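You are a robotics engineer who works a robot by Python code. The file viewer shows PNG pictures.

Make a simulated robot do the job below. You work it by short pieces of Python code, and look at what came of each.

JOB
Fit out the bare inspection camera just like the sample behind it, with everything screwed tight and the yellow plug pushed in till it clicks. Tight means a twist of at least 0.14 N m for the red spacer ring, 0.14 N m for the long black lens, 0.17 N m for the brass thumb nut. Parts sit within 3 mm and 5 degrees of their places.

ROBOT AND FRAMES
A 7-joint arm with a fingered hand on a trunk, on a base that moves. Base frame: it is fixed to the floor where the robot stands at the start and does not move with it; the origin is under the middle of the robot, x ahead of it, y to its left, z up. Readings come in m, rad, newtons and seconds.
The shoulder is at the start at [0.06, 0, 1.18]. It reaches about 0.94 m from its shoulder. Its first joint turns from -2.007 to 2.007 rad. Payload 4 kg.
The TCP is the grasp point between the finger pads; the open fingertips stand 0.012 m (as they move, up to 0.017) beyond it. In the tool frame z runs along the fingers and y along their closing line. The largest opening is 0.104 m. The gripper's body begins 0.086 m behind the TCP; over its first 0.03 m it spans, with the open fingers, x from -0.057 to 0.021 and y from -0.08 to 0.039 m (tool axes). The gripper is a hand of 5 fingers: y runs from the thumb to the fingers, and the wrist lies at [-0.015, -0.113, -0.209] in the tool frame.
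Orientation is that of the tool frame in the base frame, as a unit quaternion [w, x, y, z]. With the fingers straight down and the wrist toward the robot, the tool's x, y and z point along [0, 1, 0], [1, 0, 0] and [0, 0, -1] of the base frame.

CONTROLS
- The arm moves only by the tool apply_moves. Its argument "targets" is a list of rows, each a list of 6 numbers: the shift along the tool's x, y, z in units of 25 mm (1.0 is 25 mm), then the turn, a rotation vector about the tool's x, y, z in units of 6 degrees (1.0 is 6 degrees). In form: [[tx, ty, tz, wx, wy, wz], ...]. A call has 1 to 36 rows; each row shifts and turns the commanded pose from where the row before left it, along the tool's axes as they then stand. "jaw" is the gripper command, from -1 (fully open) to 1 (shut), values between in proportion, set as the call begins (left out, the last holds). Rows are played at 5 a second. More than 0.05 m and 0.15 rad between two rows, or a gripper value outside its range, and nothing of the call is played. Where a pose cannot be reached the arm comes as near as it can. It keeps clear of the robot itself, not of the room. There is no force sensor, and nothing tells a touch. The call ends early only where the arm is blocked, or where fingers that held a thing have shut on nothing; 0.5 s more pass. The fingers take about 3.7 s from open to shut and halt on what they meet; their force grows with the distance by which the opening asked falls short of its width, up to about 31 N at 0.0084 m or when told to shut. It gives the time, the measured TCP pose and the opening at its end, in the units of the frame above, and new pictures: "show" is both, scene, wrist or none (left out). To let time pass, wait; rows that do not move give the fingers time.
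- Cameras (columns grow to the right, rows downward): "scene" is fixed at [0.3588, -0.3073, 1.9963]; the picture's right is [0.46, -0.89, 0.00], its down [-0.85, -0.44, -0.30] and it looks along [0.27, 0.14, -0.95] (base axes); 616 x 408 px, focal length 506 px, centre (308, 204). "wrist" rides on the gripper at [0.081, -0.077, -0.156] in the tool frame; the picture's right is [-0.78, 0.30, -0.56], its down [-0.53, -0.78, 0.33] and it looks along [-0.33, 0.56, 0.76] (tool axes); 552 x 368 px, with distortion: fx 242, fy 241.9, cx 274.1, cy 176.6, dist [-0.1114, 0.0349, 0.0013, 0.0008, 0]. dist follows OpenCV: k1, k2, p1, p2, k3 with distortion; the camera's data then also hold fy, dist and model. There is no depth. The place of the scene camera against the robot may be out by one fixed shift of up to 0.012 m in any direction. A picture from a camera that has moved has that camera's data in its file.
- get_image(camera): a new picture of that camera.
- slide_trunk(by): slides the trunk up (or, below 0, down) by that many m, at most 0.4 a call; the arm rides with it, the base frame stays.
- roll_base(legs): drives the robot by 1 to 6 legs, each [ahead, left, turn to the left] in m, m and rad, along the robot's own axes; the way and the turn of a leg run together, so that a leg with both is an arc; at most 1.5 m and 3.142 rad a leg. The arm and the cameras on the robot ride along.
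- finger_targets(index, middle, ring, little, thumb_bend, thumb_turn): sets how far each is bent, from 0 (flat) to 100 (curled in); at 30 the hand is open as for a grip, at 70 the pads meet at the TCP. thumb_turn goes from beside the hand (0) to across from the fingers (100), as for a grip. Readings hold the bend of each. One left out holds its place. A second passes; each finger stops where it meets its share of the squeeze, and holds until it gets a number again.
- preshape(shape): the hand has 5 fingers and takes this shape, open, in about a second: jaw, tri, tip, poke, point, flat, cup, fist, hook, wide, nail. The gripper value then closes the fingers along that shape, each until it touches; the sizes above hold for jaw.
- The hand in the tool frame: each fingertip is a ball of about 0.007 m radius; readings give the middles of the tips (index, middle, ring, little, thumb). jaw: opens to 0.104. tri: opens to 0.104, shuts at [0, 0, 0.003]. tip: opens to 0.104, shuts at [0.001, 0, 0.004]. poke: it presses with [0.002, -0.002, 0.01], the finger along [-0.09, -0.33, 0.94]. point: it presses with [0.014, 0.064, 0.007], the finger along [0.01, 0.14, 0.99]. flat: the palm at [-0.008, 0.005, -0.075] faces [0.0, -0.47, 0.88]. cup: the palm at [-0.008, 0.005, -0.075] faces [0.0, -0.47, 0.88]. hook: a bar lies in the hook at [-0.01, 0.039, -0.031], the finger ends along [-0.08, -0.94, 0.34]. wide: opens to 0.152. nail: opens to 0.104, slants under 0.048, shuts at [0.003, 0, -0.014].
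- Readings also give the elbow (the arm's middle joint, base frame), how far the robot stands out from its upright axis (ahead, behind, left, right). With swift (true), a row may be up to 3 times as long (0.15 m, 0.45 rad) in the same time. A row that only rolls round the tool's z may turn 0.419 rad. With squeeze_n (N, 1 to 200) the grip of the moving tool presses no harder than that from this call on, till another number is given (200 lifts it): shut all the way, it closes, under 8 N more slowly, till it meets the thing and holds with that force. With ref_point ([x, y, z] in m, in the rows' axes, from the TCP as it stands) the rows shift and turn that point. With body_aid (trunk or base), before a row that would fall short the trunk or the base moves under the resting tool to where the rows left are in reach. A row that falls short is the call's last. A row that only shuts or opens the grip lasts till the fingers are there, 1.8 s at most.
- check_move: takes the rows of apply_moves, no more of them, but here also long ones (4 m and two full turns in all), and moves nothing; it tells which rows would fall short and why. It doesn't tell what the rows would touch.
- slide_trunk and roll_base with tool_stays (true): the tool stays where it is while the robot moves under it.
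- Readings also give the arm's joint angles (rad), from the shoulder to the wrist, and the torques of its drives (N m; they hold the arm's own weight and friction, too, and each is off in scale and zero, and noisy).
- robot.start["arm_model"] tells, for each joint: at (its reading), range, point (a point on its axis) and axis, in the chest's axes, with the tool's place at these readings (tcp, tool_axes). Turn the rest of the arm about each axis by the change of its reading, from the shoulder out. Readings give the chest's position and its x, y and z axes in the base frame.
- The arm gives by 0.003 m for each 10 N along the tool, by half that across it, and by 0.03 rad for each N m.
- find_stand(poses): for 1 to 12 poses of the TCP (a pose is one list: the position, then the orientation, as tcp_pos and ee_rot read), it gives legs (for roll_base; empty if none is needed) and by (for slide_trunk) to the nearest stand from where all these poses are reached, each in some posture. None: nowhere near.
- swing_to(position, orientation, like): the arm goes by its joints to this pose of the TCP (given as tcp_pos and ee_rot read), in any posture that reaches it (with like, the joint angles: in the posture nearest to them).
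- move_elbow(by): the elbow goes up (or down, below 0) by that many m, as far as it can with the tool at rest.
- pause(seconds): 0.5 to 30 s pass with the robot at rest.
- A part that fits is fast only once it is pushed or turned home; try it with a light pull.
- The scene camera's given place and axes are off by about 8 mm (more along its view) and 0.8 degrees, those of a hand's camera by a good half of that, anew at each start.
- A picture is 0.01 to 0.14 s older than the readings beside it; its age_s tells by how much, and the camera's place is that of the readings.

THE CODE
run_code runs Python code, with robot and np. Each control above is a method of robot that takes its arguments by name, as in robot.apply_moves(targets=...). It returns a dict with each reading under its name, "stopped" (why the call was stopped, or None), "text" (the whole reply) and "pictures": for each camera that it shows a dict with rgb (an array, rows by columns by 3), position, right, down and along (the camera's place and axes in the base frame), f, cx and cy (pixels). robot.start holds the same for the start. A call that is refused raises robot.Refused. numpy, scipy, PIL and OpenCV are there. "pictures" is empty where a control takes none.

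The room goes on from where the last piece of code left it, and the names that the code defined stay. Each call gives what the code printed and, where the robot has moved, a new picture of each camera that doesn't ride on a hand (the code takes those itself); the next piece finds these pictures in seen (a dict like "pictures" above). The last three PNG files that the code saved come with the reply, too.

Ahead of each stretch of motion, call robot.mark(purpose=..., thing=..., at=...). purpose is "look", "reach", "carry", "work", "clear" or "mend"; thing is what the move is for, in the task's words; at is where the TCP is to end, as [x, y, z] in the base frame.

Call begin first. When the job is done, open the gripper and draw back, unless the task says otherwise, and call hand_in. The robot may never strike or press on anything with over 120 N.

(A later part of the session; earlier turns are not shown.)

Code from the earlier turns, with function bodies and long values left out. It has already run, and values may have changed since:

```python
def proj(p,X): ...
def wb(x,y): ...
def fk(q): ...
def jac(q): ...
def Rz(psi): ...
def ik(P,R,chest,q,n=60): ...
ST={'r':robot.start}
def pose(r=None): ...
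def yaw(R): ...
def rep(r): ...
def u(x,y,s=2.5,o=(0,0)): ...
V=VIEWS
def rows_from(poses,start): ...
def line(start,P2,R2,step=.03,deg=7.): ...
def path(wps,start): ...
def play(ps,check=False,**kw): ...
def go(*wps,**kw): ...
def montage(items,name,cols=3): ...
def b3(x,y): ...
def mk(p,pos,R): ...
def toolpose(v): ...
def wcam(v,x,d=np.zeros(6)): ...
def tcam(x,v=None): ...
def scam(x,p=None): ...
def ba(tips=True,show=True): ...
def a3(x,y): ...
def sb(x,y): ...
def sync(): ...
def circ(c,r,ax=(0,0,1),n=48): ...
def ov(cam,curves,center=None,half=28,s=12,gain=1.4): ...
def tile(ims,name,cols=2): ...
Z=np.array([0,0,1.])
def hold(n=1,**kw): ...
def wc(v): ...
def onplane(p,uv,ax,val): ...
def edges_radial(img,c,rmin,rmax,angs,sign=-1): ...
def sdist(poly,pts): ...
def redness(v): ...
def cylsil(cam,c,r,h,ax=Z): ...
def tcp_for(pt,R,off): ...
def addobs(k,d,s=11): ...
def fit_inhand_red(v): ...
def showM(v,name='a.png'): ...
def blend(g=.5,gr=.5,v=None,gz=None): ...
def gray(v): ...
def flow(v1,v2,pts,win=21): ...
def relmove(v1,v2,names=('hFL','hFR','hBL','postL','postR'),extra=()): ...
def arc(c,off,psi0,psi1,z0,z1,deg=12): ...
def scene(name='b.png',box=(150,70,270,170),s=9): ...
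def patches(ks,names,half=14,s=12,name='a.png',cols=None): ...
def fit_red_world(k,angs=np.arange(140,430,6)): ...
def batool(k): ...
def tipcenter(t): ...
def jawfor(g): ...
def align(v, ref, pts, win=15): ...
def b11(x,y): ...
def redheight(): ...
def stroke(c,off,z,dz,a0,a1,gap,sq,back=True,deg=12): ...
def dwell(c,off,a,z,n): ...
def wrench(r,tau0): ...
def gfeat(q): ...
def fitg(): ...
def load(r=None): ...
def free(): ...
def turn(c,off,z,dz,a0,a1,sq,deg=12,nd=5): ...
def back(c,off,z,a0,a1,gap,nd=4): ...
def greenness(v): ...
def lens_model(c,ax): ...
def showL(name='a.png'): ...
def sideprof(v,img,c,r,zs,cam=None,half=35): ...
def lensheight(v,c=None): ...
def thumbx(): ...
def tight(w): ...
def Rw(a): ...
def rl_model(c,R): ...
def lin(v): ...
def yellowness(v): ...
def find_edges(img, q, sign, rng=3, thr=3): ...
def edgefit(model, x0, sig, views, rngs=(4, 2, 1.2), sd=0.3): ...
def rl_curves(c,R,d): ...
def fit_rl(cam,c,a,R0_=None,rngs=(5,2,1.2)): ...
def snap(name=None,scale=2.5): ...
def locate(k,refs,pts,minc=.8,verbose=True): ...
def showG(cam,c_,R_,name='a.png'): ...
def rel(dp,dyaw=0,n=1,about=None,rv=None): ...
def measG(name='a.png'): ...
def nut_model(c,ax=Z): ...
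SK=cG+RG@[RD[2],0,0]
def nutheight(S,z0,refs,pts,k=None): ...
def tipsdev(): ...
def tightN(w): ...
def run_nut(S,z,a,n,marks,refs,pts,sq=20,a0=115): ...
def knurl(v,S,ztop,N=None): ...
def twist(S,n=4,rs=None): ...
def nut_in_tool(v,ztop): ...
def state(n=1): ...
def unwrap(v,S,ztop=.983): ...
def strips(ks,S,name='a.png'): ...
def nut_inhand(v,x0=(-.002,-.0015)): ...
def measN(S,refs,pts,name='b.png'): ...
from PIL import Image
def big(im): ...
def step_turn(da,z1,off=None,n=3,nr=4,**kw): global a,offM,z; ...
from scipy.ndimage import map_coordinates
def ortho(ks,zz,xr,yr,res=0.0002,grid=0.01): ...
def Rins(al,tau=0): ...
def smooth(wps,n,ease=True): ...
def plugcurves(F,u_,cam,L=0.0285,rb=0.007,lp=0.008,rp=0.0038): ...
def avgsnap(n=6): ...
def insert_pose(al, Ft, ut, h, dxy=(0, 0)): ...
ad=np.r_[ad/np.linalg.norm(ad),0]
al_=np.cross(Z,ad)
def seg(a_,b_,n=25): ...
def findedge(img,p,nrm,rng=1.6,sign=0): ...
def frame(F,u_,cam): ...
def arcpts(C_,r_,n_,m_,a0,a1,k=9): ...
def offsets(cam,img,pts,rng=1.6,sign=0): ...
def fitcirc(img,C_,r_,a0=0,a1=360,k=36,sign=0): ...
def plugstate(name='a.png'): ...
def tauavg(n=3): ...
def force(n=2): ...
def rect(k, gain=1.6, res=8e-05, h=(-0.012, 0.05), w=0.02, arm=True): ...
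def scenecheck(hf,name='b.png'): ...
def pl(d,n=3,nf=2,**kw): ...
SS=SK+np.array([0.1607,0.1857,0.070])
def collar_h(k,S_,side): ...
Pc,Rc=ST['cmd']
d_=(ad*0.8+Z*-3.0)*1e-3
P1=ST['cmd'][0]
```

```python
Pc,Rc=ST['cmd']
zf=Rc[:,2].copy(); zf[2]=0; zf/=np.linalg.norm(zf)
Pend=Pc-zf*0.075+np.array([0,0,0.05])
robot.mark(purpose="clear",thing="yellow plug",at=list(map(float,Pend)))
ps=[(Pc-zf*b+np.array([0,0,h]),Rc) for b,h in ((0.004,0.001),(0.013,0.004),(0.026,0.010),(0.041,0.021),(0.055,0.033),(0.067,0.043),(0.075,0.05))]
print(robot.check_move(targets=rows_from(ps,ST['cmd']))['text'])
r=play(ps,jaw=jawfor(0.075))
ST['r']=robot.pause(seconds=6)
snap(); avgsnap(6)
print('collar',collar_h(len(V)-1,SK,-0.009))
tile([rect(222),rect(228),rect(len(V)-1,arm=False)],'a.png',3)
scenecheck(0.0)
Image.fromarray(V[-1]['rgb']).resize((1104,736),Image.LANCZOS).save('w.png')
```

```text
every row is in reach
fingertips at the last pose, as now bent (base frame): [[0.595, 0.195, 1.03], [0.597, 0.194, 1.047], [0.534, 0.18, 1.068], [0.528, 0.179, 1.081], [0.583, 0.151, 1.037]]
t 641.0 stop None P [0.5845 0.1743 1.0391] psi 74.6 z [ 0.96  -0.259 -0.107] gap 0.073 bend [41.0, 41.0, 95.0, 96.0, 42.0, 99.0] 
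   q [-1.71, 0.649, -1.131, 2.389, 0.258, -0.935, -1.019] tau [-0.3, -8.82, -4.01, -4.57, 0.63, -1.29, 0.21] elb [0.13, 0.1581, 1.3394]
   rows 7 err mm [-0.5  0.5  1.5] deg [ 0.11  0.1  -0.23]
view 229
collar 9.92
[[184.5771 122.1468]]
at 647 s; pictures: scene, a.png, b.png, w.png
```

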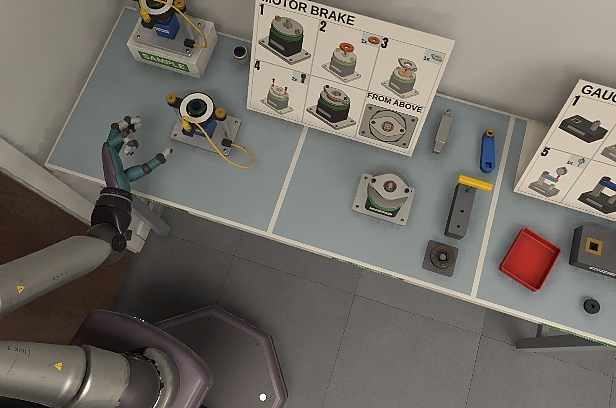

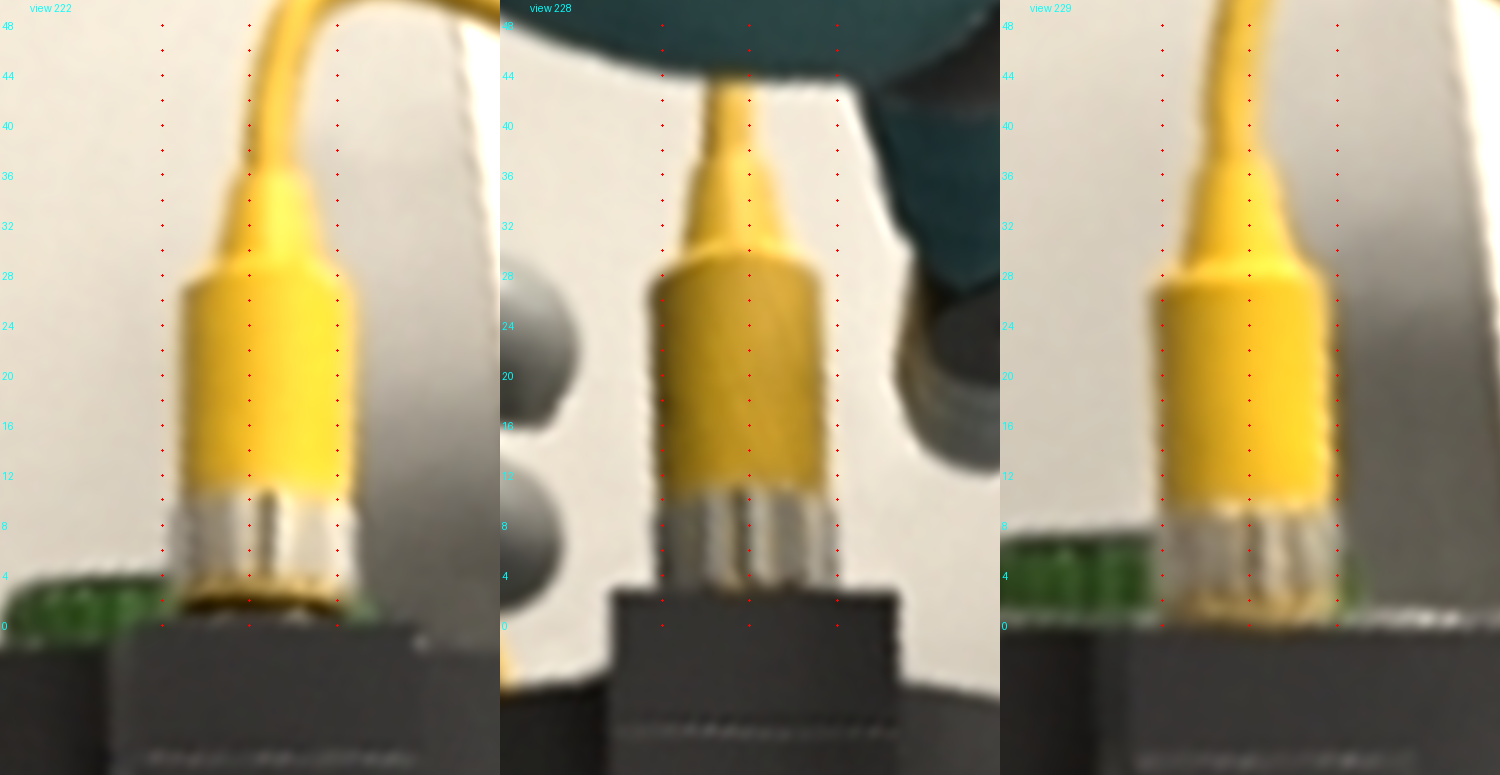

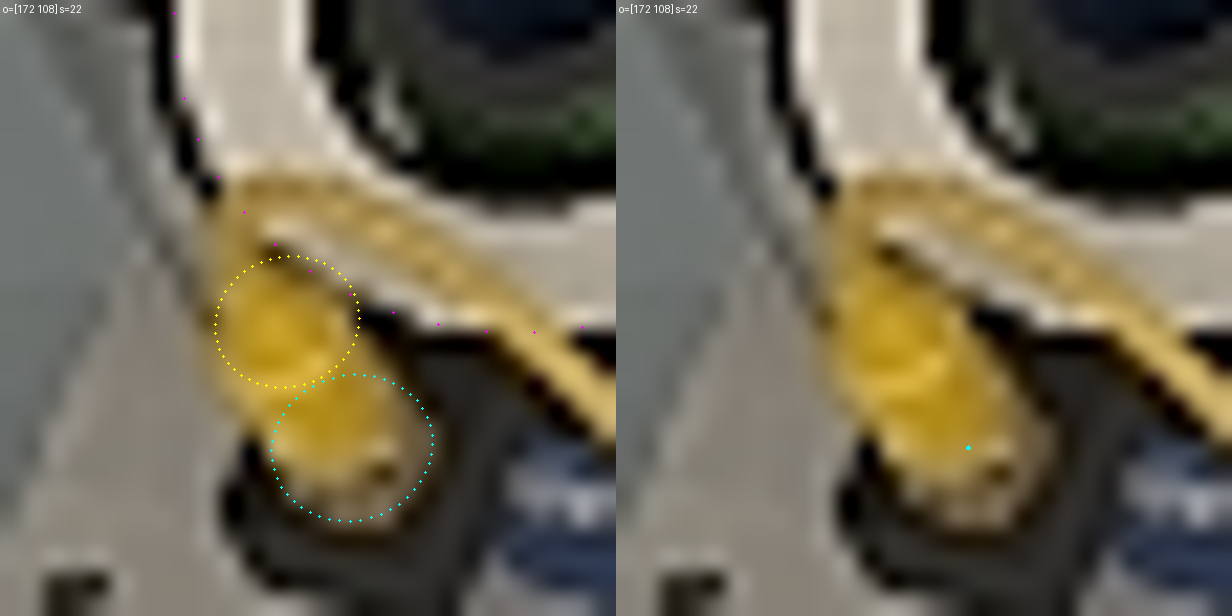

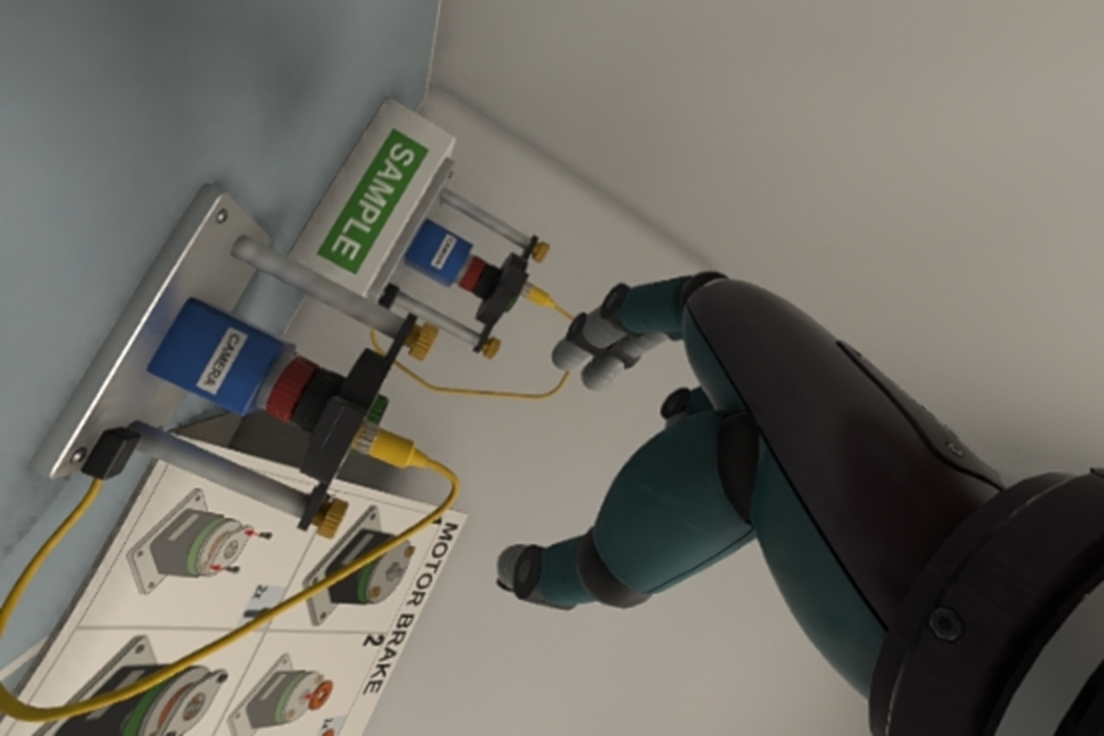

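```python
s0=robot.start['pictures']['scene']['rgb']; s1=robot.get_image(camera='scene')['pictures']['scene']['rgb']
Image.fromarray(np.vstack([s0[:330],s1[:330]])).resize((1232,1320),Image.LANCZOS).save('a.png')
im=Image.fromarray(V[-1]['rgb']).resize((552*5,368*5),Image.BICUBIC).rotate(117,Image.BICUBIC,center=(205*5,190*5))
im.crop((205*5-550,190*5-400,205*5+550,190*5+560)).save('b.png')
```

```text
at 647 s; pictures: a.png, b.png
```

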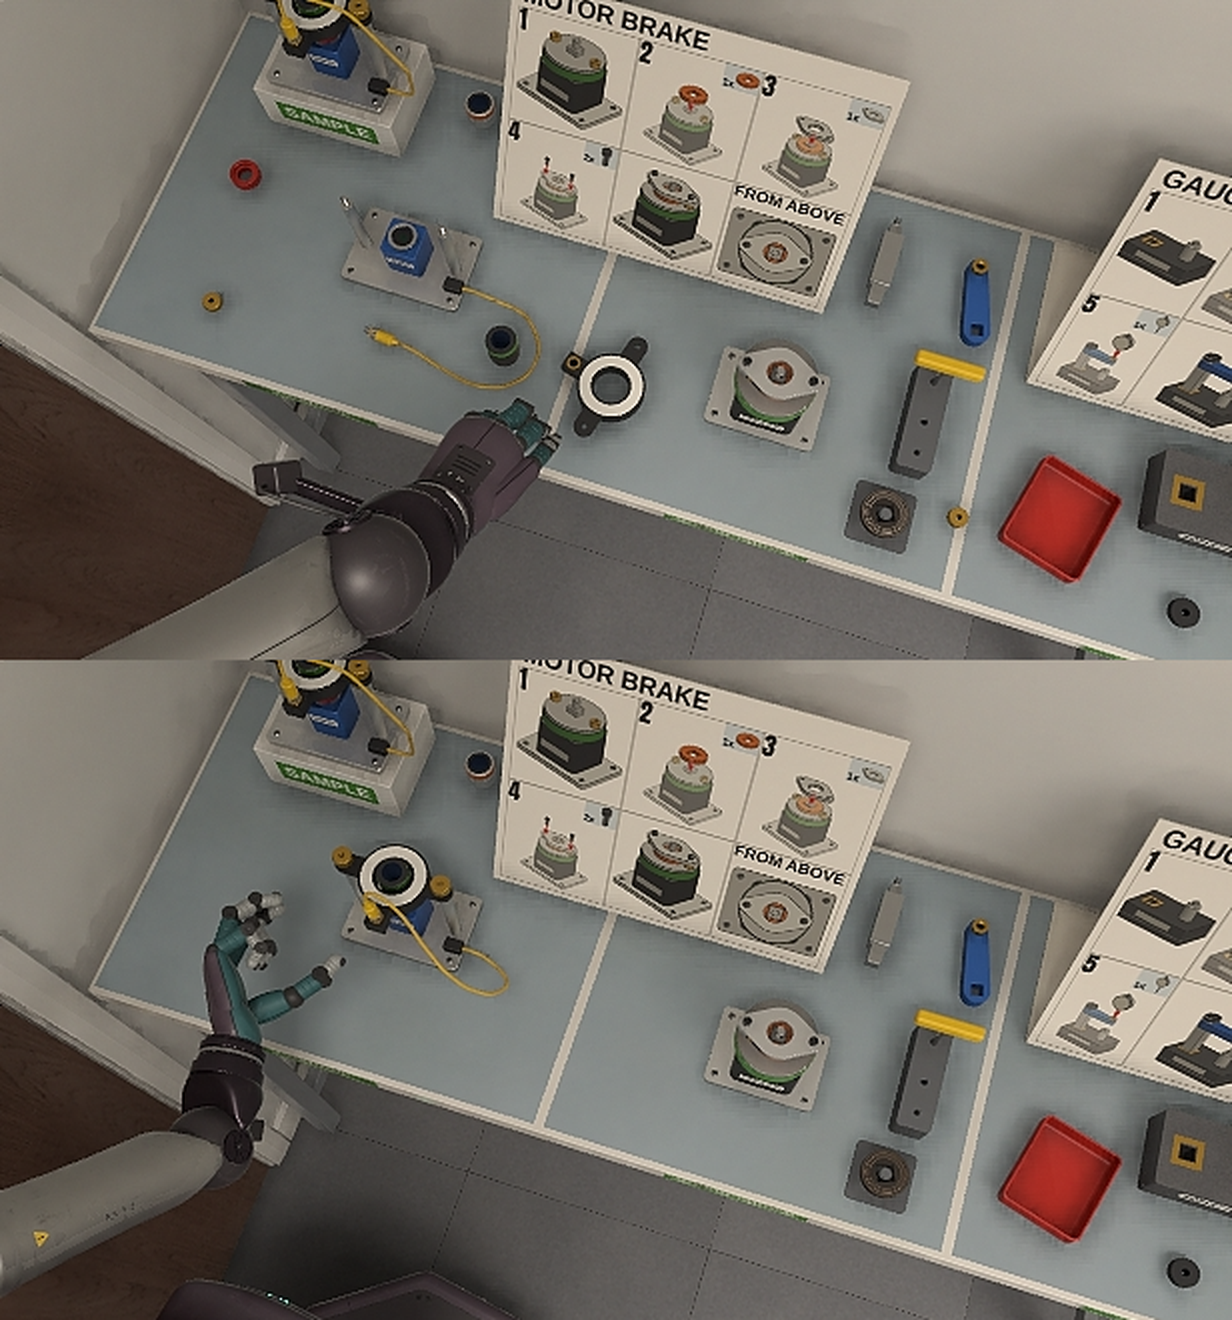

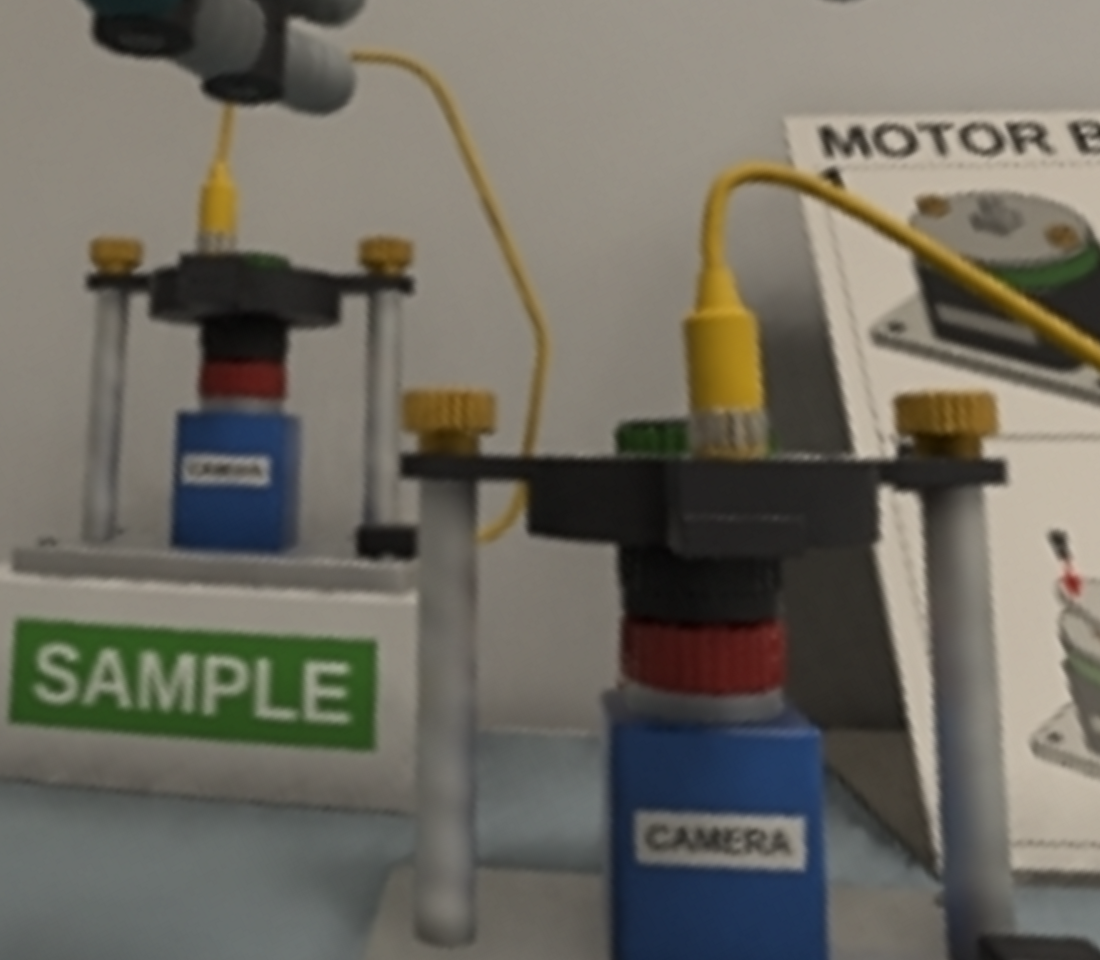

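Request:
hand_in()

```text
Handed in.
```

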